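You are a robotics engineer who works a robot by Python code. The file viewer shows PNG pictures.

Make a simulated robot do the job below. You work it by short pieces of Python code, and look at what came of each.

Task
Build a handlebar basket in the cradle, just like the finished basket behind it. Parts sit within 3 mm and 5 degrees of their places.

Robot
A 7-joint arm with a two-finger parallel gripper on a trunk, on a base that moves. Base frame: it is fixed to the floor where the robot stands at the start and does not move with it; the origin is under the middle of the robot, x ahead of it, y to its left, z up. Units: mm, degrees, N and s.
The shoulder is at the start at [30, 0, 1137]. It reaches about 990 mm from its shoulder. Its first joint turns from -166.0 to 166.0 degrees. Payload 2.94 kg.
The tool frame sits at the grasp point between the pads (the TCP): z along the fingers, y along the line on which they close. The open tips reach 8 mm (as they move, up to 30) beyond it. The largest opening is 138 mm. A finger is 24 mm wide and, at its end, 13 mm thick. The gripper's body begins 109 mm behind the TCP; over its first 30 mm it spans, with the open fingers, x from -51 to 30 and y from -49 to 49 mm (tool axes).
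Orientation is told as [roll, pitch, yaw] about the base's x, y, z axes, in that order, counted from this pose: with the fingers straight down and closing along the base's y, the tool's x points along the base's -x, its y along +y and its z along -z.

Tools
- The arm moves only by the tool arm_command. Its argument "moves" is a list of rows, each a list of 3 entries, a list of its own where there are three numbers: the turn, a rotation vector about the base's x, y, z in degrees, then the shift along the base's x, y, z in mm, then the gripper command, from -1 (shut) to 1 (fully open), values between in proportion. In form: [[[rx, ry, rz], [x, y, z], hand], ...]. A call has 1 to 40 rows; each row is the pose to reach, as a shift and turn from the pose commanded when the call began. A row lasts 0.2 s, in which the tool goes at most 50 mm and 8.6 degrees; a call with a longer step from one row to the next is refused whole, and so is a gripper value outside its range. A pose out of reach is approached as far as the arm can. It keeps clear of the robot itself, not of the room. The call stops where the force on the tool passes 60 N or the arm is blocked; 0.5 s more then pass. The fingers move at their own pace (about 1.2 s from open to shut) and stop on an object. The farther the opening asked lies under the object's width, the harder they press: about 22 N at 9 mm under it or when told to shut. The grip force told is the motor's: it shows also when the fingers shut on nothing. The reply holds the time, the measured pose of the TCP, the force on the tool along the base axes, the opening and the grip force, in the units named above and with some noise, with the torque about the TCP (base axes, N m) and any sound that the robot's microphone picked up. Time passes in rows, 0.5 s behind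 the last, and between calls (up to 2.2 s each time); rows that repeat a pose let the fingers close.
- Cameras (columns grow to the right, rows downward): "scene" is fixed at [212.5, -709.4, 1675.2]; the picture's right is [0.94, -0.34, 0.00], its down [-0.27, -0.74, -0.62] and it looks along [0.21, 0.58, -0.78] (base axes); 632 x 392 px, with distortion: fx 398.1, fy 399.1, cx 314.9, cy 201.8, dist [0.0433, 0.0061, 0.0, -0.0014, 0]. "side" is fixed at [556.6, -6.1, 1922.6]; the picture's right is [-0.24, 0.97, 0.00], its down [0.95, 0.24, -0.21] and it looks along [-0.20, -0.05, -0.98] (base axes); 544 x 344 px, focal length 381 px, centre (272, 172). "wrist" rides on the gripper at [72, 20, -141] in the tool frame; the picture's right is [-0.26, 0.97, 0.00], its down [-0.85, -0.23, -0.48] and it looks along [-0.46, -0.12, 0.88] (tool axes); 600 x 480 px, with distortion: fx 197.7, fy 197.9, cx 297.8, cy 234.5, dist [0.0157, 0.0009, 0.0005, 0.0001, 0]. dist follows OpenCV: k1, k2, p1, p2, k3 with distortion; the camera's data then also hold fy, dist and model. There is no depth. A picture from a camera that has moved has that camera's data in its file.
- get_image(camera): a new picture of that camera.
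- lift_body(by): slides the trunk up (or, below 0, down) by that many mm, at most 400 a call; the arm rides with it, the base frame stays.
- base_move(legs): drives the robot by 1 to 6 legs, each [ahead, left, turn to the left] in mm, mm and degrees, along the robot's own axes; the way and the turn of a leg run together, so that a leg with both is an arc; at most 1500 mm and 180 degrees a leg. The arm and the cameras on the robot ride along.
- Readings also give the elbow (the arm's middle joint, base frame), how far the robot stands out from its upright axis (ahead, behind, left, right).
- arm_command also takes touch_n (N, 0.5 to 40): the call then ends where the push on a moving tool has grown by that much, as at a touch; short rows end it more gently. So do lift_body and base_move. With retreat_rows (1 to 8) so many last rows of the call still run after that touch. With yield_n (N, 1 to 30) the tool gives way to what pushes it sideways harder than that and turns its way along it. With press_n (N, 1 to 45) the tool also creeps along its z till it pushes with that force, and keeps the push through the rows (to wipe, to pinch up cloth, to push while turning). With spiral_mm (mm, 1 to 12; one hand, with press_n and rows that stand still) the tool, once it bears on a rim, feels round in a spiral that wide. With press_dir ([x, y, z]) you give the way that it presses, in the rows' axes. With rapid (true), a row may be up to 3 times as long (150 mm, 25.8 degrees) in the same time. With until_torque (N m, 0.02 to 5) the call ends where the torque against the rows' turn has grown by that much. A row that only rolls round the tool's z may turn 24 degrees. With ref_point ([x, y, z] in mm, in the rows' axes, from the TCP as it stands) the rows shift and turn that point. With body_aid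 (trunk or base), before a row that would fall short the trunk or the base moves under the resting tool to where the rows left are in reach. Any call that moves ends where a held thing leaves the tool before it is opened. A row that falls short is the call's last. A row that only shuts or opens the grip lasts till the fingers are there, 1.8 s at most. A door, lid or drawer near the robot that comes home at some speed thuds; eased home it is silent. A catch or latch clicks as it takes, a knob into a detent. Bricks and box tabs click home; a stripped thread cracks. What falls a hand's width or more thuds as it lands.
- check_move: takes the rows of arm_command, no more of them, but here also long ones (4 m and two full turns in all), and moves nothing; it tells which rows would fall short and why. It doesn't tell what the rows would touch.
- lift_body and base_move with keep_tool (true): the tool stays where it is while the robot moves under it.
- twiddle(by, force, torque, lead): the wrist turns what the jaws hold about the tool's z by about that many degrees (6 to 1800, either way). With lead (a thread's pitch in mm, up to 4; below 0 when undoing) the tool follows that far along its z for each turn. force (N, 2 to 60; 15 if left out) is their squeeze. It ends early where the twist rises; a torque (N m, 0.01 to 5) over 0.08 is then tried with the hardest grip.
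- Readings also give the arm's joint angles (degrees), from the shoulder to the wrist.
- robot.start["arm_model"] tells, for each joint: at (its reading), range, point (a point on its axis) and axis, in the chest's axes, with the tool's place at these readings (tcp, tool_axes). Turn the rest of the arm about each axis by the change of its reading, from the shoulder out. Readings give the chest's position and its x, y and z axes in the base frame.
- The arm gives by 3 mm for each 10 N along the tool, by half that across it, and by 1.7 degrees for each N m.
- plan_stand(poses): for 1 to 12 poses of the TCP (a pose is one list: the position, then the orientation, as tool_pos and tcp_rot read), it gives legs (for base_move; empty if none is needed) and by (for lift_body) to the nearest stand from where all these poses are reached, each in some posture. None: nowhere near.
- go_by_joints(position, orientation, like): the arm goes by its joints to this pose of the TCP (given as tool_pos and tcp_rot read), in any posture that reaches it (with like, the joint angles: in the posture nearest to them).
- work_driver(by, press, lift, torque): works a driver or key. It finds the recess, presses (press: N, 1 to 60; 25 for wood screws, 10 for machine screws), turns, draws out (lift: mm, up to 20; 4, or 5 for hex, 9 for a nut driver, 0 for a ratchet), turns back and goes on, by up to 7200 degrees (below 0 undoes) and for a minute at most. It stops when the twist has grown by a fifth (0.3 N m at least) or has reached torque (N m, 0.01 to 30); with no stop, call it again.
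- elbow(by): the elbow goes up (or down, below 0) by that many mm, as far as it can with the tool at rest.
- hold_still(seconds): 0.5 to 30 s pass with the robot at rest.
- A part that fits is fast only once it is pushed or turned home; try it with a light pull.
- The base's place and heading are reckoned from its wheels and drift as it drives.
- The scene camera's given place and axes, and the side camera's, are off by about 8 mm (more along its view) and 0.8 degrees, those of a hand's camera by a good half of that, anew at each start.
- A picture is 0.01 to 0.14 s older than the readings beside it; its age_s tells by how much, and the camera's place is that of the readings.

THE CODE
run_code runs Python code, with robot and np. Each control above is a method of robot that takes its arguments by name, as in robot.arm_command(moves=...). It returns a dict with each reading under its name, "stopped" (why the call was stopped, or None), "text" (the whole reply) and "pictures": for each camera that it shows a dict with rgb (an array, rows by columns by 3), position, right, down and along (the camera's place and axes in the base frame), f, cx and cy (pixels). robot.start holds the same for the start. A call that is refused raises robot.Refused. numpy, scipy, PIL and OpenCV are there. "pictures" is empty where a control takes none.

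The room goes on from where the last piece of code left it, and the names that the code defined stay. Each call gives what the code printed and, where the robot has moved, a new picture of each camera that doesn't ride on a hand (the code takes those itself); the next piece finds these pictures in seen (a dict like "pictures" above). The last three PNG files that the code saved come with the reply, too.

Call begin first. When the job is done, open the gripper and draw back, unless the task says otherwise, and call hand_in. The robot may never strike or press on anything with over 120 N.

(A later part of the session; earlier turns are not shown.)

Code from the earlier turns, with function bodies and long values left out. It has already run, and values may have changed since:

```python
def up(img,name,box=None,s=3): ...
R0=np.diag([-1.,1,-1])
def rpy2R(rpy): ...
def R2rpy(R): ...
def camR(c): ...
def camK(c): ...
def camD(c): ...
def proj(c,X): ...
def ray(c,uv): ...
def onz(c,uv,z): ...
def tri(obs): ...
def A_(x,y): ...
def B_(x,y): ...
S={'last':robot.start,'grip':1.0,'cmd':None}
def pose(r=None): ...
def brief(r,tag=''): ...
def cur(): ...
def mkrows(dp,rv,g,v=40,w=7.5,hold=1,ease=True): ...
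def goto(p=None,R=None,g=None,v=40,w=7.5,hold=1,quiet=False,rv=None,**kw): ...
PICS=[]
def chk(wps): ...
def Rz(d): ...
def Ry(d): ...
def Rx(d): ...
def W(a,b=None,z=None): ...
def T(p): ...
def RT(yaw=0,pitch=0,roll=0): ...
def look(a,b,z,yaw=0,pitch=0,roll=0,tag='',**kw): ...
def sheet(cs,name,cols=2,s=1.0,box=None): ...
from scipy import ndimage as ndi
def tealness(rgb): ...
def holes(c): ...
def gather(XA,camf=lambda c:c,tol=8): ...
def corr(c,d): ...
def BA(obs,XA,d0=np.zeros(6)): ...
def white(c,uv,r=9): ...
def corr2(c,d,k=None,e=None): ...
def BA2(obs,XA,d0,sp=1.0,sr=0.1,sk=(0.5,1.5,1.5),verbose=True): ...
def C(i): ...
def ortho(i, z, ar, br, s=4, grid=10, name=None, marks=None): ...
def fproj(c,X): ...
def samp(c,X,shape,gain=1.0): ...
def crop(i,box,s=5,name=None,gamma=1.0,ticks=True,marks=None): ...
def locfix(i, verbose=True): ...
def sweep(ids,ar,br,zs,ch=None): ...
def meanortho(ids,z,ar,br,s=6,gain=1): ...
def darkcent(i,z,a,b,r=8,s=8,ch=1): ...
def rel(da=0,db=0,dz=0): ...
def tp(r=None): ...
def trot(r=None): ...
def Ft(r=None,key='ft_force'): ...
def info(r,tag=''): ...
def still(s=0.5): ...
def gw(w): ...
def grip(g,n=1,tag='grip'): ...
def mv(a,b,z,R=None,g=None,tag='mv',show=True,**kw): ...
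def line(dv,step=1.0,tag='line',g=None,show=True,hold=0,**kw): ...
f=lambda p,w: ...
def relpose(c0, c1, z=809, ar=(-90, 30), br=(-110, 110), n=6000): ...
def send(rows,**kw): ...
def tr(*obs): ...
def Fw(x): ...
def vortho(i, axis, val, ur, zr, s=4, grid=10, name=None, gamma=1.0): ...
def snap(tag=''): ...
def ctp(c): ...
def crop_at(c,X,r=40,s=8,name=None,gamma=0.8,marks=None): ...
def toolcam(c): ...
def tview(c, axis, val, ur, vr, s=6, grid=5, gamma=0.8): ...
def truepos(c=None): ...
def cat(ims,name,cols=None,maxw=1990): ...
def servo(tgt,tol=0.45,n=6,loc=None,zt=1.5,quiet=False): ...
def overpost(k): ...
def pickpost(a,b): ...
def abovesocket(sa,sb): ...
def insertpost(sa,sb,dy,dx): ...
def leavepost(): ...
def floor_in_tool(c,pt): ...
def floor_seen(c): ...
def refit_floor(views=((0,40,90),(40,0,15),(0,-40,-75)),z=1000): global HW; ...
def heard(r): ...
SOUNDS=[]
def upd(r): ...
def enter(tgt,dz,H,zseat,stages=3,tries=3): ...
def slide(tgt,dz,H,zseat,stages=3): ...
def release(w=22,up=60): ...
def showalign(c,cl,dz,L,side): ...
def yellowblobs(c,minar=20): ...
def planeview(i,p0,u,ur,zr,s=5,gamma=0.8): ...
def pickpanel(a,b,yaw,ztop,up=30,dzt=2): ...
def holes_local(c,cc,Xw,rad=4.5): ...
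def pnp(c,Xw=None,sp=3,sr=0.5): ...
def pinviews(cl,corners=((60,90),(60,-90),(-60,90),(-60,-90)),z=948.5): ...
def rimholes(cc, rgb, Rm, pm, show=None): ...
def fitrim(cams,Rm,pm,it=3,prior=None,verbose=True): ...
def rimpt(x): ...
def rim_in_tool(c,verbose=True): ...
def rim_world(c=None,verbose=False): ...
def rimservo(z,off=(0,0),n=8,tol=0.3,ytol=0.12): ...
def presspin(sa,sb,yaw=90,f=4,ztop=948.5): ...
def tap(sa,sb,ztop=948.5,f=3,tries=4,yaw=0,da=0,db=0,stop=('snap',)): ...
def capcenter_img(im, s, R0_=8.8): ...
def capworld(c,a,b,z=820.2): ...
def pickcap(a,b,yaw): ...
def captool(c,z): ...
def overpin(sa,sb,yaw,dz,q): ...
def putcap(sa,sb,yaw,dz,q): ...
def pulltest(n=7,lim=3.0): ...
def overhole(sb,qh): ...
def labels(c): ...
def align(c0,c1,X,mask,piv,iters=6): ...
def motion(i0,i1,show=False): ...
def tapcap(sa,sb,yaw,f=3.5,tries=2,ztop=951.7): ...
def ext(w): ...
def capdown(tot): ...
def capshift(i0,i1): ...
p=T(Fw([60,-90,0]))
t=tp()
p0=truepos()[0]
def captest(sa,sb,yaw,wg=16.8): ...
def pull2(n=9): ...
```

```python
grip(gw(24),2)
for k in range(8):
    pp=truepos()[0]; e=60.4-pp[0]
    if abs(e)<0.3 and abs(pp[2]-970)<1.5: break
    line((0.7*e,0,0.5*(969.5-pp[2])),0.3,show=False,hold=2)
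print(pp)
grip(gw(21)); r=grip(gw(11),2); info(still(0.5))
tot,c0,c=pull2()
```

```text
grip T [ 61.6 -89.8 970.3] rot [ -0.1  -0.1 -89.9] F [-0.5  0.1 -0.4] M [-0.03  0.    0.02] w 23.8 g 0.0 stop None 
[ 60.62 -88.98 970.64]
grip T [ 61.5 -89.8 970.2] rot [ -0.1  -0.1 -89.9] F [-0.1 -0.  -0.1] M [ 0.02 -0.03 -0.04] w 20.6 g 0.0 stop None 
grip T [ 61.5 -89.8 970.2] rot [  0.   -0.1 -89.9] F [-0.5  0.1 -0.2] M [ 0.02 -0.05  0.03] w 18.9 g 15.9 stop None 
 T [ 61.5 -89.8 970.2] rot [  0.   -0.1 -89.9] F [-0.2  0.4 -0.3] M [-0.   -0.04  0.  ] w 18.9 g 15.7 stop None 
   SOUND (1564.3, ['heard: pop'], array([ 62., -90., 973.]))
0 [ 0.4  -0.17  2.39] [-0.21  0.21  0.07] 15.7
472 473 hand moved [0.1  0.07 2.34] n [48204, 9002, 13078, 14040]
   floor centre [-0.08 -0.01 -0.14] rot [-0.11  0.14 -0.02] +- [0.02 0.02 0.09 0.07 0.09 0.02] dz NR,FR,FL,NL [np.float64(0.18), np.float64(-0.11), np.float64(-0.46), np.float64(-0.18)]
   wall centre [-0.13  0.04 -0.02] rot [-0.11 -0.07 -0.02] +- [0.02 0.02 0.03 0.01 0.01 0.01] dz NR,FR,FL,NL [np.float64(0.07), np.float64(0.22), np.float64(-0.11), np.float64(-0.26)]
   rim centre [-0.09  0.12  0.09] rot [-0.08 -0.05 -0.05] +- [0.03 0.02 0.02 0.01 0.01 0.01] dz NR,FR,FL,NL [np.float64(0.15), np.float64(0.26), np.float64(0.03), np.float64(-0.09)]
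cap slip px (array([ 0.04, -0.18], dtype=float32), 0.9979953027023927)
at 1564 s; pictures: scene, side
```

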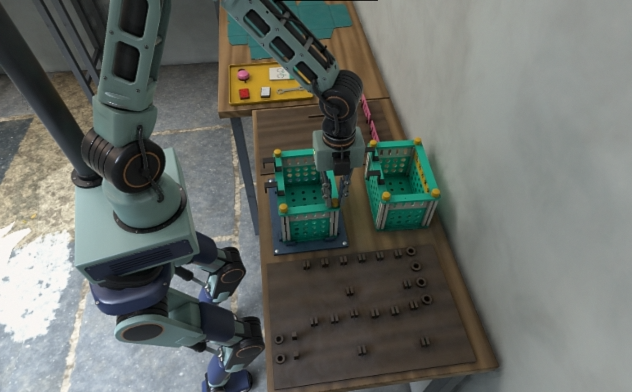

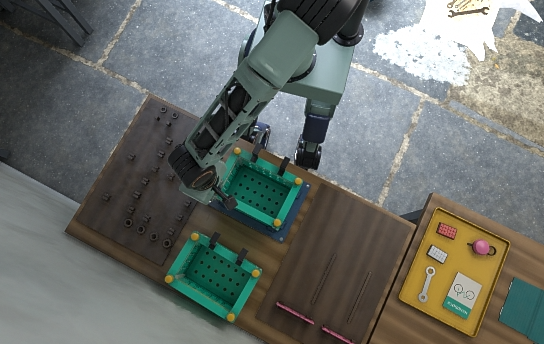

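```python
r=line((0,0,-6),0.15,touch_n=7); print(truepos()); info(still(0.6))
```

```text
line T [ 60.9 -89.9 970.4] rot [ -0.1  -0.1 -89.9] F [-0.2 -0.2 -0.5] M [-0.01 -0.02  0.04] w 18.3 g 15.2 stop stopped in row 34: the force on the tool changed by as much as was asked; the commanded pose now lies on the row's line, as far along as the tool got 
(array([ 60.31, -88.42, 970.37]), 12, np.float64(0.05))
 T [ 60.9 -89.9 970.4] rot [ -0.1  -0.1 -89.9] F [0.1 0.1 0.1] M [-0.04  0.04  0.  ] w 18.3 g 15.7 stop None
at 1572 s; pictures: scene, side
```

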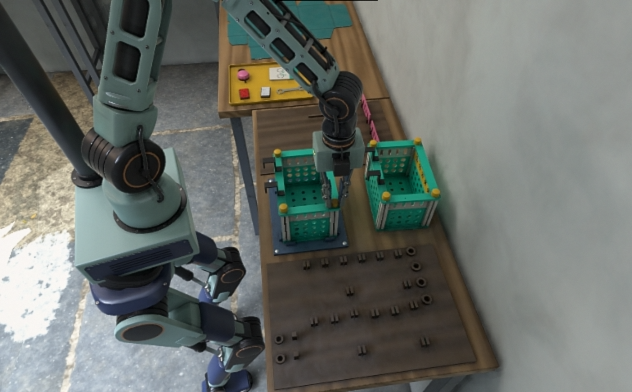

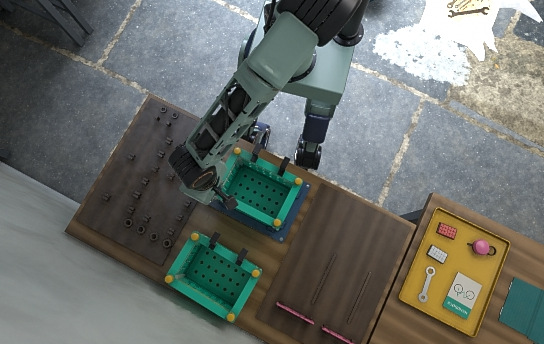

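```python
r=line((0,0,-2.6),0.26,touch_n=15,hold=6); print(truepos())
```

```text
line T [ 61.4 -90.2 970.3] rot [  0.   -0.1 -89.9] F [-0.4  0.4  7.6] M [-0.    0.05 -0.01] w 18.3 g 15.3 stop None 
(array([ 61.01, -88.47, 970.18]), 12, np.float64(0.03))
at 1576 s; pictures: scene, side
```

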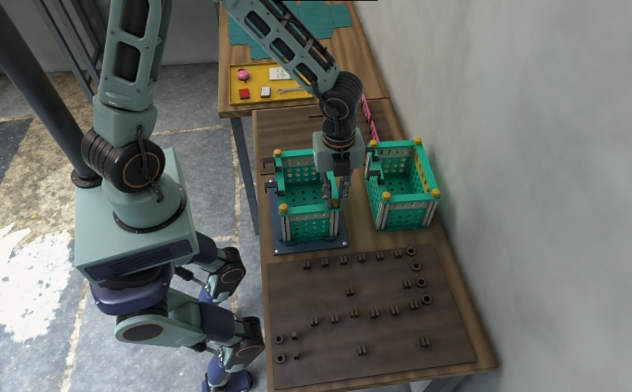

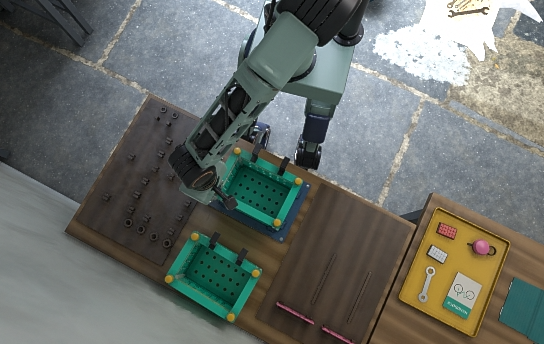

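```python
r=line((0,0,2.3),0.4,hold=2); print(truepos())
r=grip(gw(7),2)
r=line((0,0,-5),0.2,touch_n=9); print(truepos()); info(still(0.6))
```

```text
line T [ 61.3 -90.1 970.4] rot [  0.   -0.1 -89.9] F [ 0.1 -0.1  2.4] M [-0.01 -0.   -0.02] w 18.3 g 15.7 stop None 
(array([ 60.93, -88.44, 970.42]), 12, np.float64(0.04))
grip T [ 61.3 -90.1 970.4] rot [  0.   -0.1 -89.9] F [0.2 0.1 2.8] M [-0.01 -0.01 -0.02] w 18.3 g 15.4 stop None 
line T [ 61.4 -90.2 970. ] rot [ -0.1  -0.1 -89.9] F [-0.4 -0.6  0.6] M [-0.02 -0.    0.03] w 18.3 g 15.6 stop stopped in row 23: the force on the tool changed by as much as was asked; the commanded pose now lies on the row's line, as far along as the tool got 
(array([ 60.78, -88.75, 969.99]), 12, np.float64(0.04))
 T [ 61.4 -90.2 970.1] rot [ -0.1  -0.1 -89.9] F [ 0.3 -0.1 -0.3] M [-0.01 -0.    0.01] w 18.3 g 15.1 stop None
at 1584 s; pictures: scene, side
```

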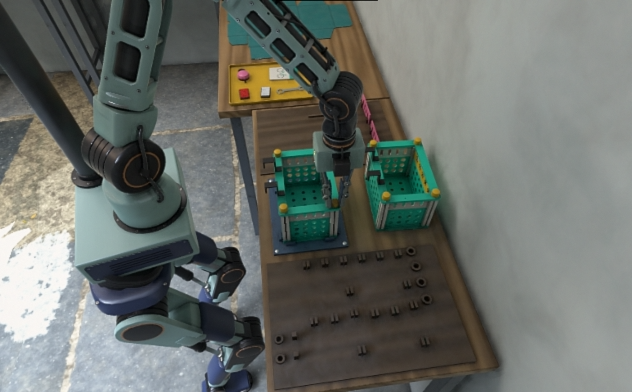

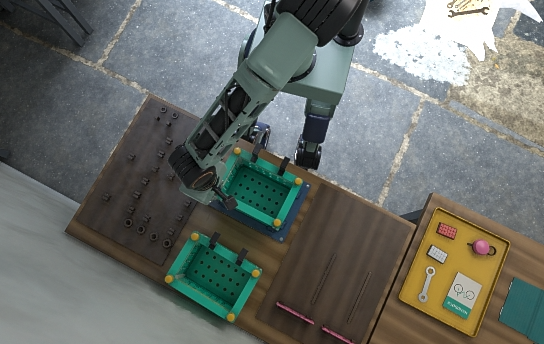

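```python
tot,c0,c=pull2()
```

```text
0 [ 0.08  0.03 -0.2 ] [ 0.   -0.05  0.18] 15.1
1 [ 0.04 -0.01 -0.24] [-0.41  0.    2.74] 15.0
2 [ 0.05  0.02 -0.28] [-0.17  0.27  2.78] 15.1
3 [-0.01 -0.05 -0.14] [0.41 0.15 0.15] 15.4
4 [ 0.06  0.73 -0.37] [-0.08  0.01 -0.07] 15.4
5 [ 0.04  0.76 -0.3 ] [-0.24 -0.31  0.14] 15.3
6 [0.48 0.84 1.18] [-0.45  0.27 -0.08] 15.6
478 485 hand moved [0.05 0.94 1.01] n [48080, 8973, 13109, 14164]
   floor centre [-0.06  0.09 -0.13] rot [ 0.13 -0.19 -0.08] +- [0.03 0.02 0.1  0.07 0.1  0.02] dz NR,FR,FL,NL [np.float64(-0.54), np.float64(-0.13), np.float64(0.28), np.float64(-0.13)]
   wall centre [0.04 0.15 0.13] rot [-0.06 -0.03  0.01] +- [0.01 0.02 0.03 0.01 0.01 0.01] dz NR,FR,FL,NL [np.float64(0.2), np.float64(0.26), np.float64(0.06), np.float64(0.0)]
   rim centre [0.   0.54 0.02] rot [-0.01  0.04  0.1 ] +- [0.03 0.02 0.02 0.01 0.01 0.01] dz NR,FR,FL,NL [np.float64(0.08), np.float64(0.01), np.float64(-0.04), np.float64(0.04)]
cap slip px (array([ 0.05, -0.04], dtype=float32), 0.9995896398241524)
at 1593 s; pictures: scene, side
```

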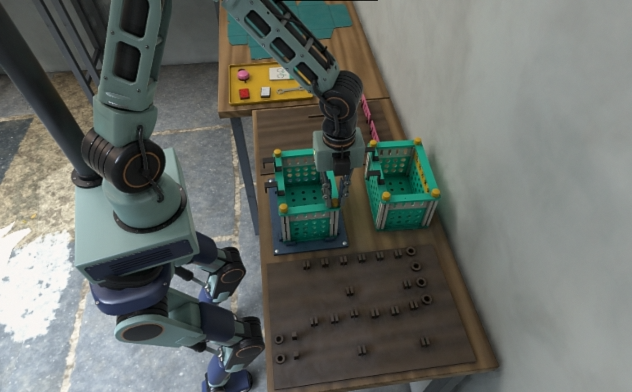

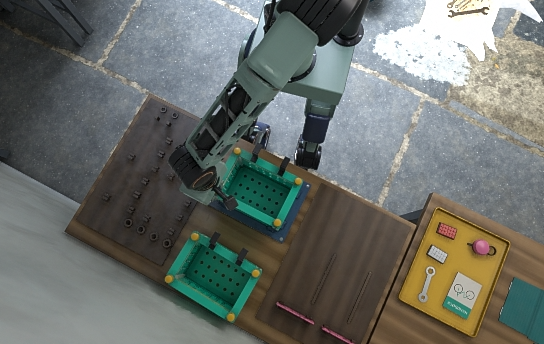

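```python
r=line((0,0,5),0.3,touch_n=2,hold=3); c2=snap('cap2 up'); print(truepos(c2)); motion(c0['id'],c2['id'])
cat([crop(c0,(250,160,330,240),10,None,0.7),crop(c2,(250,160,330,240),10,None,0.7)],'a.png',2)
```

```text
line T [ 61.6 -89.6 974.1] rot [ -0.1  -0.1 -89.9] F [-0.1 -0.1  0.1] M [-0.    0.02  0.03] w 18.3 g 15.6 stop None 
(array([ 60.95, -87.98, 975.89]), 12, np.float64(0.06))
478 486 hand moved [0.55 1.03 2.48] n [48080, 8973, 13109, 14164]
   floor centre [ 0.95 -0.42 -3.53] rot [-0.3  -0.15 -0.14] +- [0.04 0.04 0.14 0.1  0.13 0.03] dz NR,FR,FL,NL [np.float64(-3.22), np.float64(-2.89), np.float64(-3.85), np.float64(-4.17)]
   wall centre [ 1.63  0.73 -1.3 ] rot [-0.36 -0.46  0.52] +- [0.05 0.05 0.09 0.04 0.04 0.03] dz NR,FR,FL,NL [np.float64(-1.23), np.float64(-0.25), np.float64(-1.37), np.float64(-2.34)]
   rim centre [ 0.85  0.46 -2.05] rot [ 1.17  0.44 -0.08] +- [0.15 0.11 0.1  0.05 0.07 0.03] dz NR,FR,FL,NL [np.float64(-3.42), np.float64(-4.34), np.float64(-0.67), np.float64(0.24)]
at 1597 s; pictures: scene, side, a.png
```

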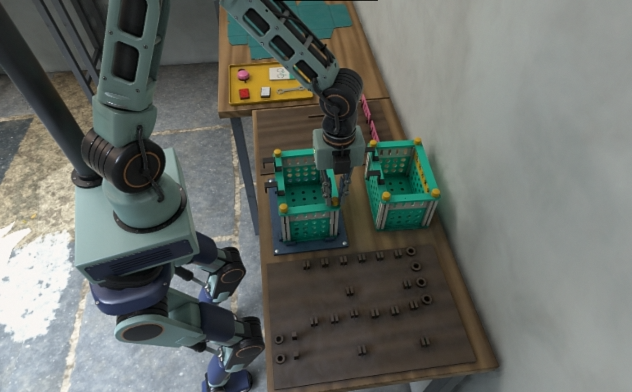

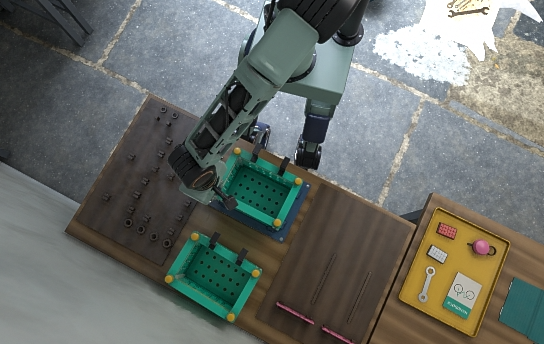

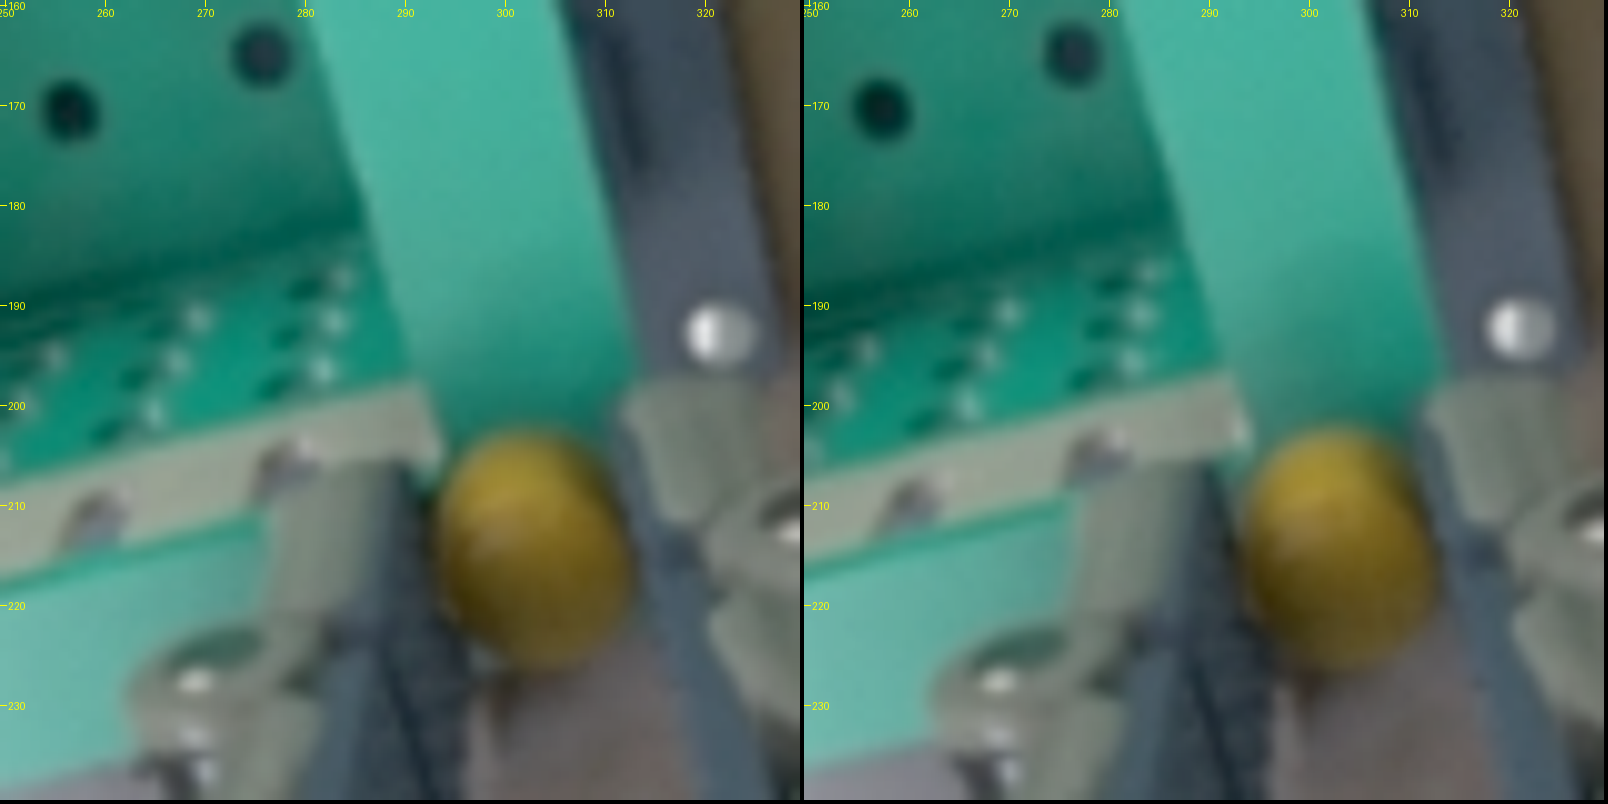

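```python
r=line((-0.3,-0.5,-2),0.3,hold=2); print(truepos())
r=line((0,0,-9),0.25,touch_n=5); print(truepos()); info(still(0.6))
```

```text
line T [ 60.2 -90.5 973.2] rot [ -0.1  -0.1 -89.9] F [-0.3 -0.1  0.1] M [-0.03 -0.05 -0.02] w 18.3 g 15.3 stop None 
(array([ 60.55, -89.08, 973.53]), 12, np.float64(0.04))
   SOUND (1604.1, ['heard: snap, snap'], array([ 61., -90., 971.]))
line T [ 61.3 -89.8 970.6] rot [  0.   -0.1 -89.9] F [-0.   0.2 -0.9] M [-0.01 -0.02  0.  ] w 18.3 g 15.2 stop stopped in row 22: the force on the tool changed by as much as was asked; the commanded pose now lies on the row's line, as far along as the tool got heard: snap, snap
(array([ 60.48, -89.07, 970.23]), 12, np.float64(0.04))
 T [ 61.3 -89.8 970.6] rot [  0.   -0.1 -89.9] F [-0.2  0.2  0.3] M [-0.01 -0.    0.03] w 18.3 g 15.9 stop None
at 1605 s; pictures: scene, side
```

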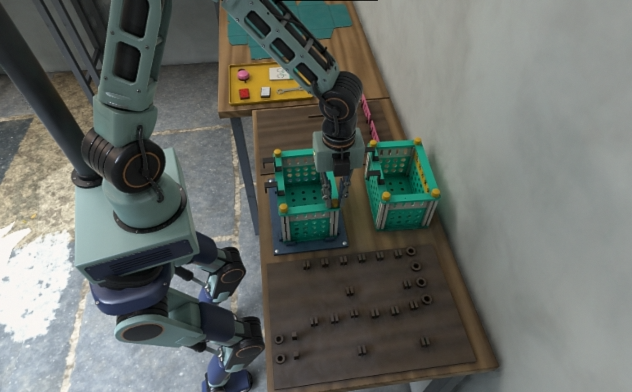

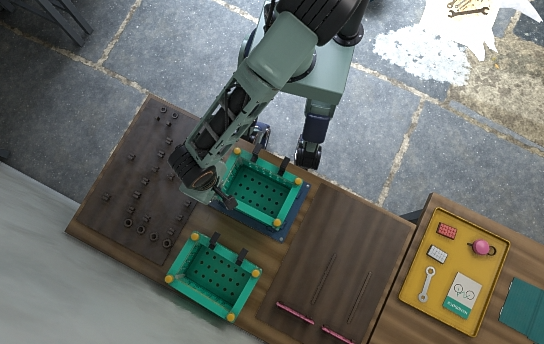

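```python
grip(gw(28),2); r=line((0,0,25),4,touch_n=3,show=False); assert r['stopped'] is None
def taprim(sa,sb,yaw,fs=(6,),ztop=937.7):
    p=T(Fw([sa,sb,0])); z=ztop+ext(0); t=tp()
    if np.hypot(t[0]-p[0],t[1]-p[1])>5:
        mv(t[0],t[1],1040,show=False); mv(p[0],p[1],1040,RT(yaw),g=gw(2),show=False); mv(p[0],p[1],z+24,RT(yaw),v=15,show=False)
    out=[]
    for fN in fs:
        r=mv(p[0],p[1],z+5,RT(yaw),v=4,show=False,touch_n=2); assert r['stopped'] is None
        r=line((0,0,-10),0.25,touch_n=fN,tag='rim %d %d %g'%(sa,sb,fN)); h=heard(r)
        r2=line((0,0,5),2,show=False); h+=heard(r2); out.append(h)
        if h: break
    return out
print(taprim(62.5,63,90,fs=(6,10)))
c=snap('rim tap'); crop(c,(230,150,370,270),6,'a.png',0.7)
```

```text
grip T [ 61.2 -89.8 970.6] rot [  0.   -0.1 -89.9] F [-0.1  0.3 -0.3] M [ 0.   -0.01  0.  ] w 27.9 g 0.1 stop None 
rim 62 63 6 T [ 64.   64.7 963.3] rot [ 0.   0.  90.2] F [ 0.5  0.  -0.1] M [0.   0.   0.01] w 0.0 g 16.3 stop stopped in row 31: the force on the tool changed by as much as was asked; the commanded pose now lies on the row's line, as far along as the tool got 
rim 62 63 10 T [ 62.4  62.4 963.8] rot [ 0.   0.  90.2] F [0.5 0.5 0.6] M [-0.04 -0.01 -0.01] w 0.0 g 17.0 stop stopped in row 33: the force on the tool changed by as much as was asked; the commanded pose now lies on the row's line, as far along as the tool got 
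[[], []]
at 1634 s; pictures: scene, side, a.png
```

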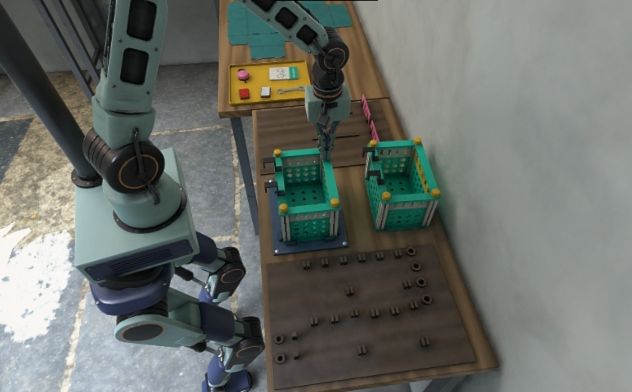

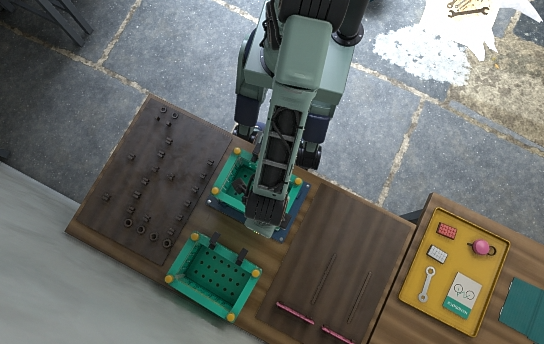

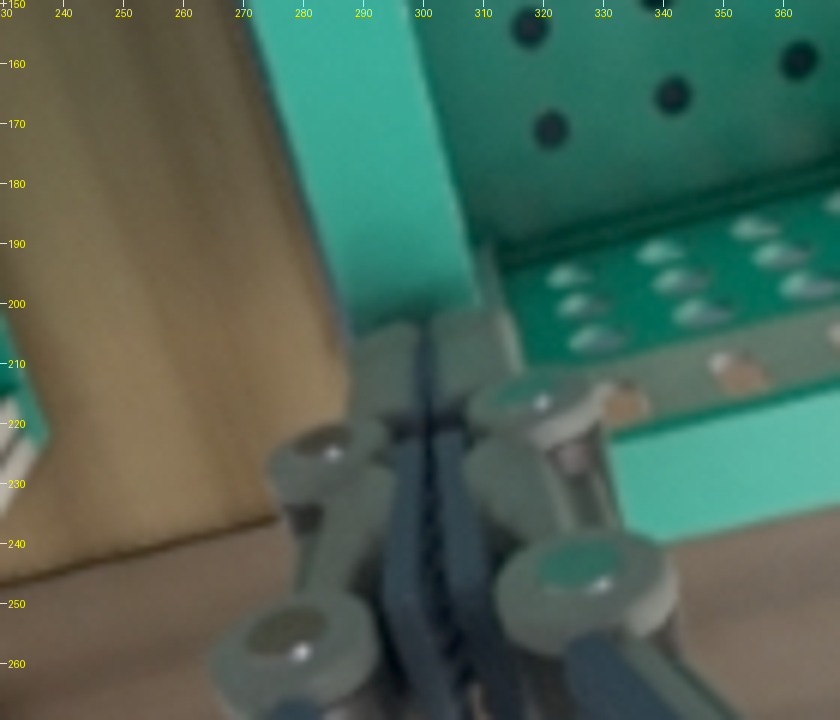

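```python
def MF(r): return Ft(r,'mean force' if 'mean force' in r else 'ft_force')
def capgrip(sa,sb,yaw):
    p=T(Fw([sa,sb,0])); off=Rz(yaw)@R0@np.array([-0.3,0.15,0]); tg=p[:2]-off[:2]; t=tp()
    mv(t[0],t[1],1040,show=False); mv(tg[0],tg[1],1040,RT(yaw),g=gw(28),show=False)
    mv(tg[0],tg[1],990,RT(yaw),v=15,show=False)
    servo([tg[0],tg[1],990],tol=0.6,n=3,quiet=True)
    r=line((0,0,-19.5),2,touch_n=3,show=False,hold=1); assert r['stopped'] is None
    for k in range(8):
        pp=truepos()[0]; e=tg[0]-pp[0]
        if abs(e)<0.3: break
        line((0.7*e,0,0),0.3,show=False,hold=2)
    print('at',pp,'tg',tg)
    grip(gw(22)); r=grip(gw(8),2); c0=snap('gripped'); p0=truepos(c0)[0]
    r=line((0,0,-2.4),0.4,hold=4,touch_n=14,show=False); print('preload',(truepos()[0]-p0).round(2),MF(r).round(2),r['stopped'])
    return c0,p0
def pull3(c0,p0,n=20,lim=2.0):
    tot=0
    for k in range(n):
        r=line((0,0,0.35),0.175,hold=3,show=False); tot+=0.35; c=snap('pull'); F=MF(r); d=truepos(c)[0]-p0; print(k,d.round(2),F.round(2))
        if F[2]<-lim or np.hypot(F[0],F[1])>3 or heard(r) or d[2]>1.0: break
    motion(c0['id'],c['id']); print('cap slip px',capshift(c0['id'],c['id'])); return c
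c0,p0=capgrip(60,90,90)
c=pull3(c0,p0)
```

```text
at [ 60.57  91.58 970.38] tg [60.76 90.49]
grip T [ 61.1  91.2 968.8] rot [ 0.   0.  90.2] F [-0.2 -0.4  0.1] M [-0.01 -0.   -0.03] w 22.0 g 0.0 stop None 
   SOUND (1641.1, ['heard: snap'], array([ 61.,  91., 969.]))
grip T [ 61.4  91.1 969.1] rot [ 0.   0.  90.2] F [ 0.7 -0.3  0.3] M [ 0.    0.   -0.02] w 18.5 g 20.2 stop None heard: snap
preload [-0.01 -0.21  0.11] [0.54 0.07 5.24] None
0 [ 0.08 -0.17 -0.01] [ 0.4  -0.04  5.1 ]
1 [ 0.05 -0.21  0.03] [0.21 0.22 5.05]
2 [ 0.25 -0.05 -0.06] [0.39 0.18 2.66]
3 [ 0.15 -0.1  -0.03] [ 0.76 -0.13  3.06]
4 [-0.19 -0.34  0.32] [0.97 1.27 2.96]
5 [-0.08 -0.4   0.29] [0.37 1.33 2.81]
6 [-0.01 -0.09 -0.01] [ 0.49 -0.08  0.32]
7 [ 0.09 -0.08  0.09] [ 0.11 -0.02  0.24]
8 [-0.14 -0.39  0.48] [-0.68  0.3   0.43]
9 [-0.19 -0.45  0.5 ] [-0.2   0.24 -0.11]
10 [-0.22 -0.6   0.89] [-0.35 -0.12 -0.63]
11 [-0.24 -0.45  0.75] [-0.71 -0.28 -0.13]
12 [-0.2  -0.59  0.79] [-0.49 -0.35 -0.5 ]
13 [-0.09 -0.53  0.76] [-0.66 -0.15 -0.54]
14 [-0.36 -0.93  1.2 ] [-0.89 -0.91 -4.15]
492 508 hand moved [-0.49 -0.55  2.04] n [63632, 12028, 11357, 7313]
   floor centre [0.02 0.5  0.93] rot [ 0.38 -0.14 -0.01] +- [0.02 0.02 0.08 0.09 0.11 0.02] dz NR,FR,FL,NL [np.float64(0.18), np.float64(0.48), np.float64(1.68), np.float64(1.38)]
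   wall centre [-0.24 -0.03  1.14] rot [ 0.46 -0.26 -0.02] +- [0.02 0.02 0.04 0.02 0.02 0.01] dz NR,FR,FL,NL [np.float64(0.14), np.float64(0.69), np.float64(2.13), np.float64(1.58)]
   rim centre [-0.46 -0.39  0.99] rot [ 0.33 -0.03  0.08] +- [0.02 0.03 0.02 0.01 0.01 0.01] dz NR,FR,FL,NL [np.float64(0.44), np.float64(0.5), np.float64(1.55), np.float64(1.49)]
cap slip px (array([0.03, 0.02], dtype=float32), 0.9995659954997107)
at 1660 s; pictures: scene, side
```

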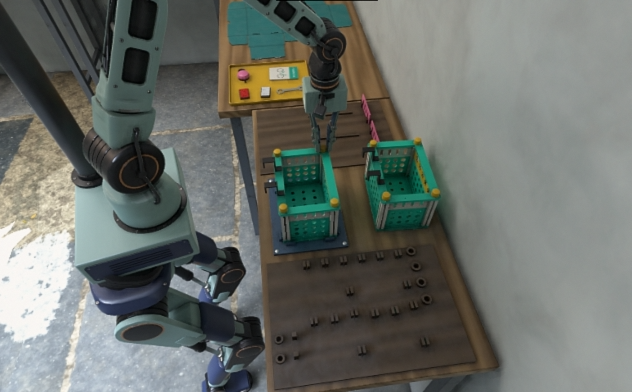

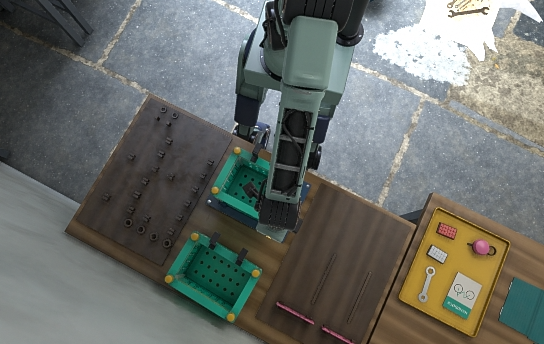

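```python
r=line((0,0,-1.5),0.3,hold=3); print(truepos()[0]-p0)
_al=align
def motion(i0,i1,iters=14):
    c0,c1=PICS[i0],PICS[i1]; lab,X=labels(c0); piv=W(0,0,812); res={}
    er=lambda m,k=2:ndi.binary_erosion(m,iterations=k)
    for name,m in (('static',er((lab==1)|(lab==2),5)),('floor',er(lab==3,3)),('rim',ndi.binary_dilation(lab==5,iterations=1)&(lab>0)&~ndi.binary_dilation(lab==6,iterations=2)),('wall',er(lab==4,3))):
        res[name]=align(c0,c1,X,m.copy(),piv,iters)
    xs,Cs,_=res['static']; tq=lambda d:T(piv+d)-T(piv)
    at=lambda xi,p:tq(xi[:3]+np.cross(np.radians(xi[3:]),p-piv))
    s='%d-%d hand %s'%(i0,i1,(-at(xs,c0['tp'])).round(2))
    for name,z in (('floor',812),('wall',870),('rim',937)):
        d=res[name][0]-xs; s+=' | %s dz %s'%(name,np.array([at(d,W(a,b,z))[2] for a,b in ((-60,-90),(60,-90),(60,90),(-60,90))]).round(2))
    print(s)
print('order NR FR FL NL')
for i in (494,498,500,501,502,503,504,506,507,508): motion(492,i)
```

```text
line T [ 61.   89.6 970.9] rot [ 0.1 -0.1 90.1] F [ 0.2  0.7 -2.6] M [ 0.05 -0.04  0.04] w 18.5 g 20.3 stop None 
[-0.13 -0.62  0.8 ]
order NR FR FL NL
492-494 hand [-0.08  0.03 -0.04] | floor dz [ 0.12  0.15 -0.06 -0.1 ] | wall dz [ 0.04 -0.02 -0.03  0.03] | rim dz [ 0.02  0.02 -0.01 -0.01]
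492-498 hand [-0.21 -0.03 -0.01] | floor dz [ 0.17 -0.01 -0.32 -0.13] | wall dz [ 0.08  0.02 -0.1  -0.04] | rim dz [-0.01  0.02  0.03  0.  ]
492-500 hand [-0.21 -0.02 -0.  ] | floor dz [ 0.02  0.26  0.17 -0.07] | wall dz [0.05 0.06 0.01 0.  ] | rim dz [ 0.05  0.03 -0.01  0.01]
492-501 hand [-0.21 -0.1   0.09] | floor dz [ 0.02  0.42  0.02 -0.38] | wall dz [-0.02  0.06  0.06 -0.02] | rim dz [0.09 0.05 0.01 0.06]
492-502 hand [-0.18 -0.07  0.63] | floor dz [0.14 0.5  0.39 0.02] | wall dz [0.08 0.36 0.59 0.31] | rim dz [0.19 0.18 0.42 0.43]
492-503 hand [-0.19 -0.08  0.62] | floor dz [0.26 0.36 0.23 0.14] | wall dz [0.15 0.41 0.61 0.35] | rim dz [0.18 0.16 0.39 0.41]
492-504 hand [-0.36 -0.34  1.38] | floor dz [-0.18  0.36  1.54  1.  ] | wall dz [0.13 0.6  1.46 0.99] | rim dz [0.31 0.38 1.09 1.02]
492-506 hand [-0.33 -0.31  1.38] | floor dz [-0.06  0.48  1.54  1.  ] | wall dz [0.13 0.55 1.44 1.03] | rim dz [0.29 0.33 1.07 1.04]
492-507 hand [-0.32 -0.3   1.38] | floor dz [-0.18  0.41  1.61  1.01] | wall dz [0.2  0.6  1.46 1.05] | rim dz [0.29 0.32 1.09 1.06]
492-508 hand [-0.5  -0.56  2.06] | floor dz [0.11 0.46 1.74 1.39] | wall dz [0.11 0.69 2.18 1.6 ] | rim dz [0.4  0.45 1.56 1.51]
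at 1662 s; pictures: scene, side
```

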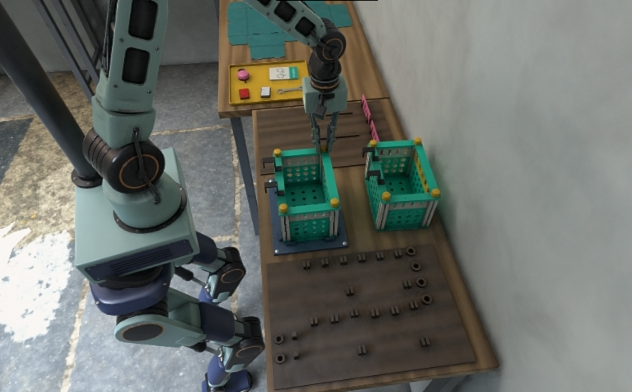

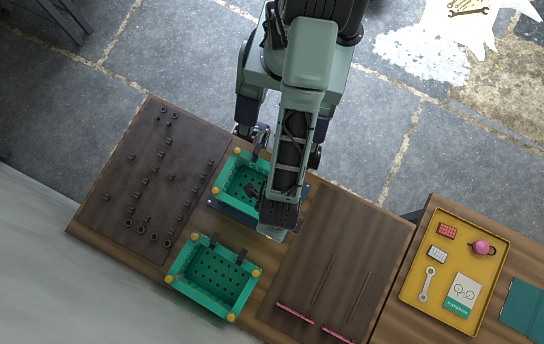

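```python
r=robot.get_image(camera='wrist'); print(r['text'])
if not getattr(robot.get_image,'wrapped',False):
    _gi=robot.get_image
    def gi(**kw):
        r=_gi(**kw)
        if 'heard' in r['text']: print('   SOUND in picture reply',r['text']); SOUNDS.append((None,[l for l in r['text'].split('\n') if 'heard' in l],None))
        return r
    gi.wrapped=True
    try: robot.get_image=gi
    except Exception as e: print('cannot wrap',e)
for k in range(6):
    r=line((0,0,-0.6),0.2,hold=3,show=False); d=truepos()[0]-p0; print(d.round(2),MF(r).round(2))
    if MF(r)[2]>1.5: break
c=snap('down'); motion(492,c['id'])
```

```text
taken
[ 0.09 -0.23  0.27] [ 0.74  0.83 -2.23]
[ 0.18 -0.14  0.13] [-0.43  0.46 -1.21]
[ 0.02 -0.19  0.19] [ 1.28  0.17 -0.15]
[ 0.05 -0.16  0.19] [0.45 0.54 2.34]
492-514 hand [-0.61 -0.05  0.01] | floor dz [ 0.2   0.22 -0.08 -0.1 ] | wall dz [0.14 0.12 0.02 0.05] | rim dz [0.16 0.19 0.06 0.03]
at 1667 s; pictures: scene, side
```

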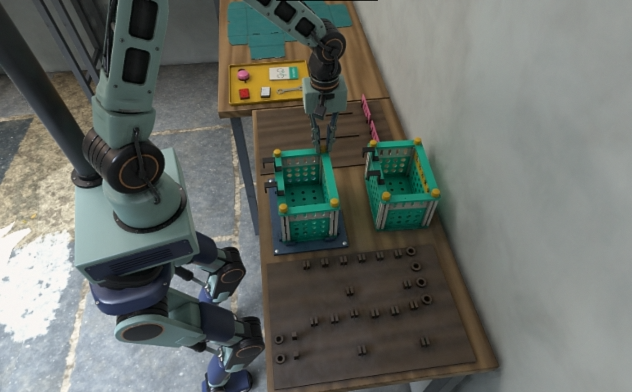

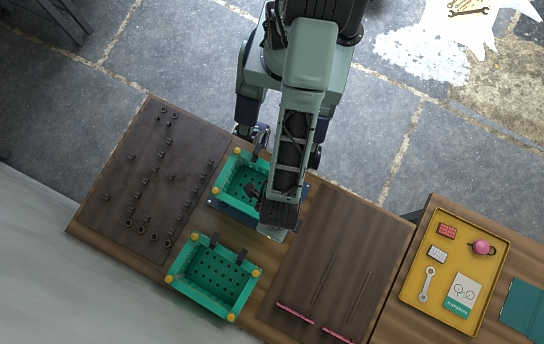

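```python
def capfree():
    grip(gw(28),2); r=line((0,0,25),4,touch_n=3,show=False); assert r['stopped'] is None
def pull4(c0,p0,n=18):
    for k in range(n):
        r=line((0,0,0.35),0.175,hold=3,show=False); c=snap('pull'); F=MF(r); d=truepos(c)[0]-p0; print(k,d.round(2),F.round(2))
        if F[2]<-3 or np.hypot(F[0],F[1])>3 or heard(r) or d[2]>0.45: break
    motion(c0['id'],c['id']); print('cap slip px',capshift(c0['id'],c['id'])); return c
def setdown(c0,p0,Ft_=2.0):
    for k in range(9):
        r=line((0,0,-0.6),0.2,hold=3,show=False); d=truepos()[0]-p0; print(d.round(2),MF(r).round(2))
        if MF(r)[2]>Ft_: break
    c=snap('down'); motion(c0['id'],c['id'])
capfree()
c0,p0=capgrip(-60,90,90)
c=pull4(c0,p0)
```

```text
grip T [ 60.3  91.7 968.5] rot [ 0.   0.  90.1] F [0.1 0.2 0.3] M [ 0.01  0.   -0.02] w 28.4 g 0.1 stop None 
at [-58.93  90.6  970.2 ] tg [-59.24  90.38]
grip T [-60.   90.1 969.8] rot [ 0.   0.  89.5] F [ 0.5 -0.   0.4] M [ 0.02  0.02 -0.01] w 22.2 g 0.1 stop None 
grip T [-60.   90.1 969.8] rot [ 0.1  0.  89.5] F [-0.1  0.3 -0.2] M [-0.02  0.03 -0.02] w 18.8 g 20.5 stop None 
preload [ 0.05  0.38 -0.38] [ 1.27 -1.13  5.12] None
0 [ 0.06  0.5  -0.44] [1.29 1.06 4.54]
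1 [ 0.06  0.37 -0.48] [0.97 1.09 4.68]
2 [ 0.03  0.32 -0.11] [ 1.76 -0.8   2.39]
3 [ 0.12  0.31 -0.26] [-0.15 -0.19  5.61]
4 [ 0.08  0.43 -0.47] [ 0.07 -0.17  2.95]
5 [ 0.26  0.48 -0.32] [-0.02 -0.27 -0.03]
6 [ 0.31  0.55 -0.34] [ 0.1  -0.17 -0.08]
7 [ 0.15  0.42 -0.51] [ 0.49 -0.28  0.02]
   SOUND (1699.4, ['heard: pop'], array([-62.,  89., 971.]))
8 [0.11 0.17 1.1 ] [-0.16 -0.13  0.12]
526-536 hand [-0.72  0.09  1.17] | floor dz [-0.04 -0.25  0.14  0.35] | wall dz [-0.13 -0.1   0.03  0.  ] | rim dz [0.26 0.06 0.01 0.2 ]
cap slip px (array([-0.03, -0.03], dtype=float32), 0.9986469310836026)
at 1699 s; pictures: scene, side
```

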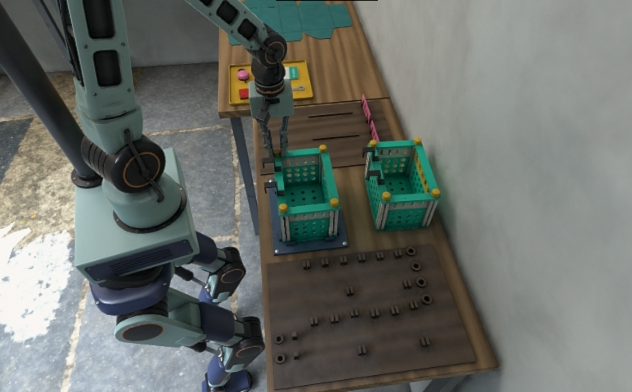

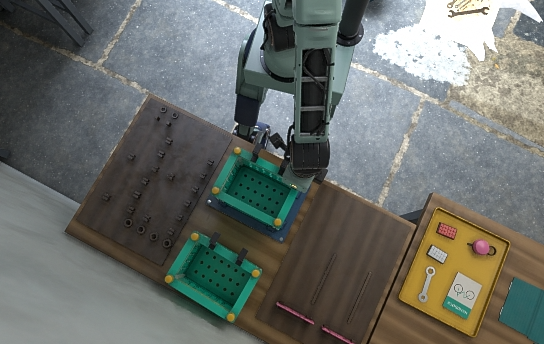

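```python
def reseat(xy,zseat,f=5):
    p=truepos()[0]; r=line((0,0,zseat+5-p[2]),0.4,touch_n=2.5,hold=2); 
    for k in range(6):
        p=truepos()[0]; e=np.array(xy)-p[:2]; print('  at',p,MF(S['last']).round(1))
        if np.abs(e).max()<0.3: break
        line((0.7*e[0],0.7*e[1],0),0.2,hold=3,show=False)
    r=line((0,0,-9),0.25,touch_n=f); print(truepos()); info(still(0.6)); return r
print(p0)
r=reseat(p0[:2]+[0.1,0.2],p0[2])
```

```text
[-59.04  90.13 970.8 ]
   SOUND (1702.0, ['heard: pop'], array([-61.,  89., 974.]))
line T [-60.5  89.  973.5] rot [ 0.   0.  89.5] F [-0.3  0.2 -0. ] M [-0.01  0.03  0.01] w 18.8 g 20.4 stop None heard: pop
  at [-59.03  90.09 974.61] [-0.3  0.2 -0. ]
   SOUND (1706.6, ['heard: snap'], array([-62.,  90., 969.]))
line T [-62.1  89.5 968.7] rot [ 0.   0.  89.5] F [ 0.2 -0.1 -0.2] M [-0.01  0.02  0.02] w 18.8 g 20.6 stop stopped in row 20: the force on the tool changed by as much as was asked; the commanded pose now lies on the row's line, as far along as the tool got heard: snap
(array([-59.63,  90.74, 970.  ]), 12, np.float64(0.04))
 T [-62.1  89.5 968.7] rot [ 0.   0.  89.5] F [ 0.8 -0.1  0. ] M [ 0.02  0.   -0.02] w 18.8 g 20.3 stop None
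at 1707 s; pictures: scene, side
```

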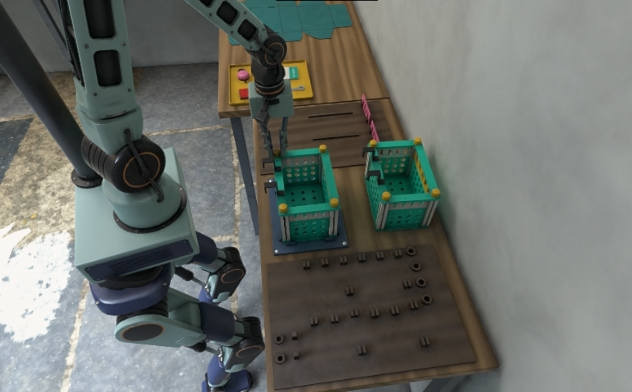

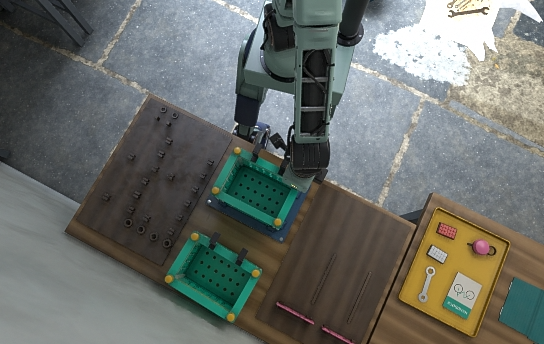

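```python
c0=snap('gripped'); p0=truepos(c0)[0]
c=pull4(c0,p0)
```

```text
0 [-0.12 -0.36  1.29] [ 0.41 -0.04  0.1 ]
540-541 hand [0.03 0.   1.05] | floor dz [-0.07  0.15 -0.05 -0.27] | wall dz [-0.02 -0.04  0.03  0.05] | rim dz [ 0.27  0.03 -0.04  0.21]
cap slip px (array([ 0.01, -0.05], dtype=float32), 0.9986651455132212)
at 1708 s; pictures: scene, side
```

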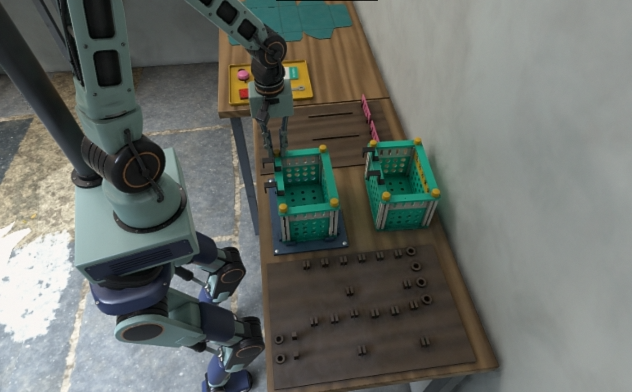

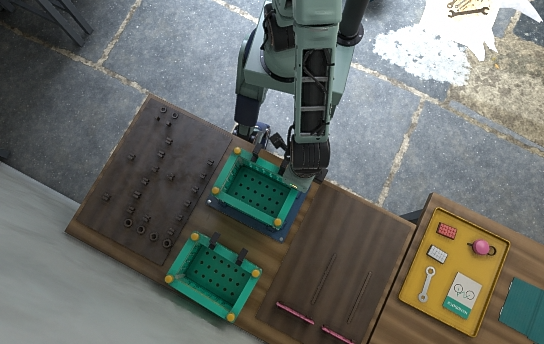

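```python
print('slip since first grip',capshift(526,540),capshift(526,541))
r=line((0.3,-0.2,-5),0.25,touch_n=6); c=snap('x'); print(truepos(c),capshift(526,c['id'])); info(still(1.0))
```

```text
slip since first grip (array([0.02, 0.05], dtype=float32), 0.9989735990971373) (array([ 0.03, -0.02], dtype=float32), 0.997947297280218)
   SOUND (1710.9, ['heard: pop'], array([-62.,  89., 970.]))
line T [-62.3  89.4 969.6] rot [ 0.   0.  89.5] F [0.7 0.5 0.6] M [ 0.    0.03 -0.02] w 18.8 g 20.7 stop stopped in row 10: the force on the tool changed by as much as was asked; the commanded pose now lies on the row's line, as far along as the tool got heard: pop
(array([-59.3 ,  89.78, 970.23]), 12, np.float64(0.06)) (array([-0.01,  0.04], dtype=float32), 0.9990766558676695)
 T [-62.3  89.4 969.6] rot [ 0.   0.  89.5] F [0.1 0.  0.2] M [ 0.04  0.02 -0.01] w 18.8 g 20.4 stop None
at 1712 s; pictures: scene, side
```

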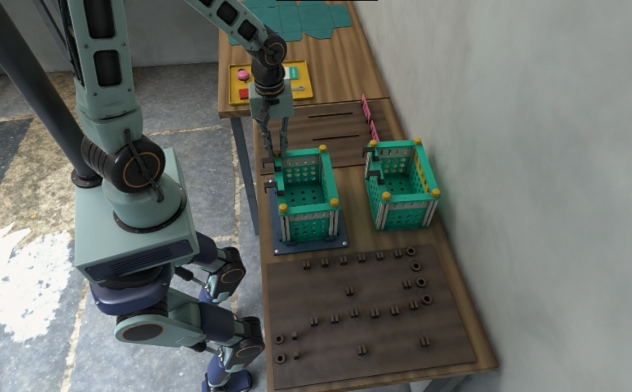

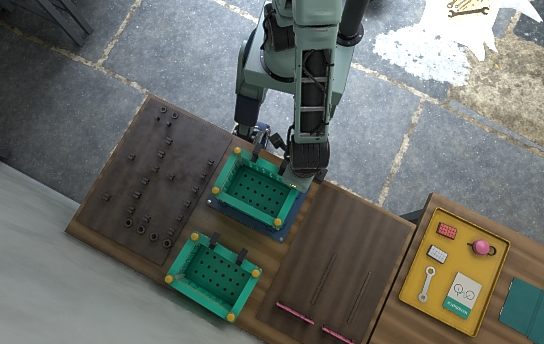

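```python
for i in range(527,len(PICS)):
    if i in (528,529,530,531,533): continue
    print(PICS[i]['tag'],'slip',capshift(526,i)[0].round(2),end=' '); motion(526,i,20)
```

```text
loc slip [-0.02 -0.  ] 526-527 hand [-0.17  0.05 -0.05] | floor dz [ 0.03 -0.12  0.26  0.41] | wall dz [-0.01  0.05 -0.04 -0.1 ] | rim dz [-0.13  0.02  0.01 -0.14]
pull slip [-0.02 -0.01] 526-532 hand [-0.44  0.03 -0.03] | floor dz [-0.08 -0.1   0.4   0.41] | wall dz [-0.01 -0.   -0.03 -0.04] | rim dz [-0.05  0.03 -0.01 -0.08]
pull slip [ 0.04 -0.01] 526-534 hand [-0.43  0.02 -0.01] | floor dz [-0.35 -0.18  0.43  0.26] | wall dz [-0.   -0.01 -0.03 -0.03] | rim dz [-0.02  0.02 -0.   -0.05]
pull slip [0.01 0.  ] 526-535 hand [-0.82  0.02  0.1 ] | floor dz [-0.18 -0.22  0.63  0.68] | wall dz [0.04 0.02 0.04 0.05] | rim dz [-0.    0.02  0.07  0.04]
pull slip [-0.03 -0.03] 526-536 hand [-0.72  0.09  1.17] | floor dz [-0.04 -0.25  0.14  0.35] | wall dz [-0.13 -0.1   0.03  0.  ] | rim dz [0.26 0.06 0.01 0.21]
loc slip [-0.01 -0.01] 526-537 hand [-0.72  0.09  1.17] | floor dz [-0.11 -0.17  0.04  0.1 ] | wall dz [-0.11 -0.08  0.05  0.01] | rim dz [0.25 0.05 0.   0.2 ]
loc slip [-0.07  0.01] 526-538 hand [-0.84 -0.47  4.15] | floor dz [-0.34 -0.63  0.4   0.69] | wall dz [-0.06 -0.13 -0.03  0.05] | rim dz [0.36 0.07 0.02 0.3 ]
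loc slip [0.03 0.06] 526-539 hand [-1.38  0.42 -0.36] | floor dz [ 0.14 -0.53  0.26  0.93] | wall dz [0.03 0.01 0.07 0.09] | rim dz [-0.33  0.    0.1  -0.24]
gripped slip [0.02 0.05] 526-540 hand [-1.37  0.43 -0.36] | floor dz [ 0.18 -0.49  0.18  0.85] | wall dz [0.03 0.02 0.07 0.09] | rim dz [-0.34 -0.    0.11 -0.22]
pull slip [ 0.03 -0.02] 526-541 hand [-1.32  0.43  0.68] | floor dz [ 0.15 -0.34  0.15  0.63] | wall dz [ 0.02 -0.02  0.1   0.13] | rim dz [-0.05  0.02  0.04 -0.04]
x slip [-0.01  0.04] 526-542 hand [-1.15 -0.36 -0.49] | floor dz [ 0.03 -0.39  0.17  0.59] | wall dz [ 0.02 -0.02 -0.09 -0.05] | rim dz [-0.27  0.01 -0.05 -0.33]
at 1712 s; pictures: none, as the robot has not moved
```

```python
print([(c['id'],c['tag']) for c in PICS[446:493]])
for i0,ii in ((448,(450,452)),(472,(474,475,477,482,488))):
    for i in ii:
        print(PICS[i]['tag'],'slip',capshift(i0,i)[0].round(2),end=' '); motion(i0,i,15)
for i0,ii in ((341,(343,344,345)),(363,(365,366,375)),(387,(388,392))):
    for i in ii:
        print(PICS[i]['tag'],'slip',capshift(i0,i)[0].round(2),ctp(i),ctp(i0))
```

```text
[(446, 'loc'), (447, 'loc'), (448, 'pull0'), (449, 'pull'), (450, 'loc'), (451, 'now'), (452, 'loc'), (453, 'loc'), (454, 'loc'), (455, 'loc'), (456, 'loc'), (457, 'loc'), (458, 'loc'), (459, 'loc'), (460, 'loc'), (461, 'loc'), (462, 'loc'), (463, 'loc'), (464, 'pull0'), (465, 'pull'), (466, 'pull'), (467, 'pull'), (468, 'pull'), (469, 'pull'), (470, 'pull'), (471, 'loc'), (472, 'pull0'), (473, 'pull'), (474, 'loc'), (475, 'loc'), (476, 'loc'), (477, 'loc'), (478, 'pull0'), (479, 'pull'), (480, 'pull'), (481, 'pull'), (482, 'pull'), (483, 'pull'), (484, 'pull'), (485, 'pull'), (486, 'cap2 up'), (487, 'loc'), (488, 'loc'), (489, 'rim tap'), (490, 'loc'), (491, 'loc'), (492, 'gripped')]
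loc slip [-0.    0.01] 448-450 hand [-0.02  0.03 -0.51] | floor dz [0.11 0.05 0.07 0.13] | wall dz [-0.03 -0.12 -0.05  0.04] | rim dz [ 0.08  0.04 -0.1  -0.05]
loc slip [-0.11  0.06] 448-452 hand [-0.03 -0.02 -0.43] | floor dz [0.01 0.11 0.21 0.12] | wall dz [-0.02 -0.06  0.02  0.06] | rim dz [-0.01 -0.05 -0.09 -0.05]
loc slip [-0.01  0.02] 472-474 hand [-0.23  0.6  -0.5 ] | floor dz [-0.24 -0.37 -0.14 -0.02] | wall dz [-0.01 -0.09 -0.24 -0.16] | rim dz [0.08 0.11 0.04 0.01]
loc slip [-0.07  0.02] 472-475 hand [ 0.28  0.22 -0.62] | floor dz [-0.1  -0.31 -0.2   0.01] | wall dz [-0.06 -0.11 -0.26 -0.21] | rim dz [-0.03 -0.09 -0.01  0.04]
loc slip [-0.09  0.17] 472-477 hand [ 0.3   0.17 -0.88] | floor dz [-0.1  -0.2  -0.2  -0.09] | wall dz [-0.12 -0.14 -0.2  -0.18] | rim dz [-0.01 -0.17 -0.11  0.05]
pull slip [-0.07  0.21] 472-482 hand [ 0.36  0.15 -0.9 ] | floor dz [-0.22 -0.26 -0.08 -0.05] | wall dz [-0.09 -0.1  -0.23 -0.22] | rim dz [-0.01 -0.19 -0.17  0.01]
loc slip [-0.04  0.16] 472-488 hand [-0.    0.05 -0.47] | floor dz [-0.07 -0.17 -0.17 -0.07] | wall dz [-0.07 -0.06 -0.21 -0.22] | rim dz [-0.05 -0.16 -0.07  0.04]
loc slip [-0.12  0.29] [ 59.06 -89.35 968.45] [ 59.09 -89.09 974.4 ]
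loc slip [-0.14  0.28] [ 59.16 -89.47 968.45] [ 59.09 -89.09 974.4 ]
loc slip [-0.11  0.28] [ 59.18 -89.41 968.4 ] [ 59.09 -89.09 974.4 ]
loc slip [-0.01  0.25] [ 60.55  88.75 969.73] [ 60.9   89.14 974.79]
loc slip [-0.01  0.28] [ 60.49  89.08 969.43] [ 60.9   89.14 974.79]
loc slip [0.01 0.26] [ 60.64  89.   969.49] [ 60.9   89.14 974.79]
loc slip [0.12 0.07] [-58.94  90.15 969.29] [-59.48  90.6  973.61]
loc slip [0.11 0.1 ] [-59.17  90.04 969.2 ] [-59.48  90.6  973.61]
at 1712 s; pictures: none, as the robot has not moved
```

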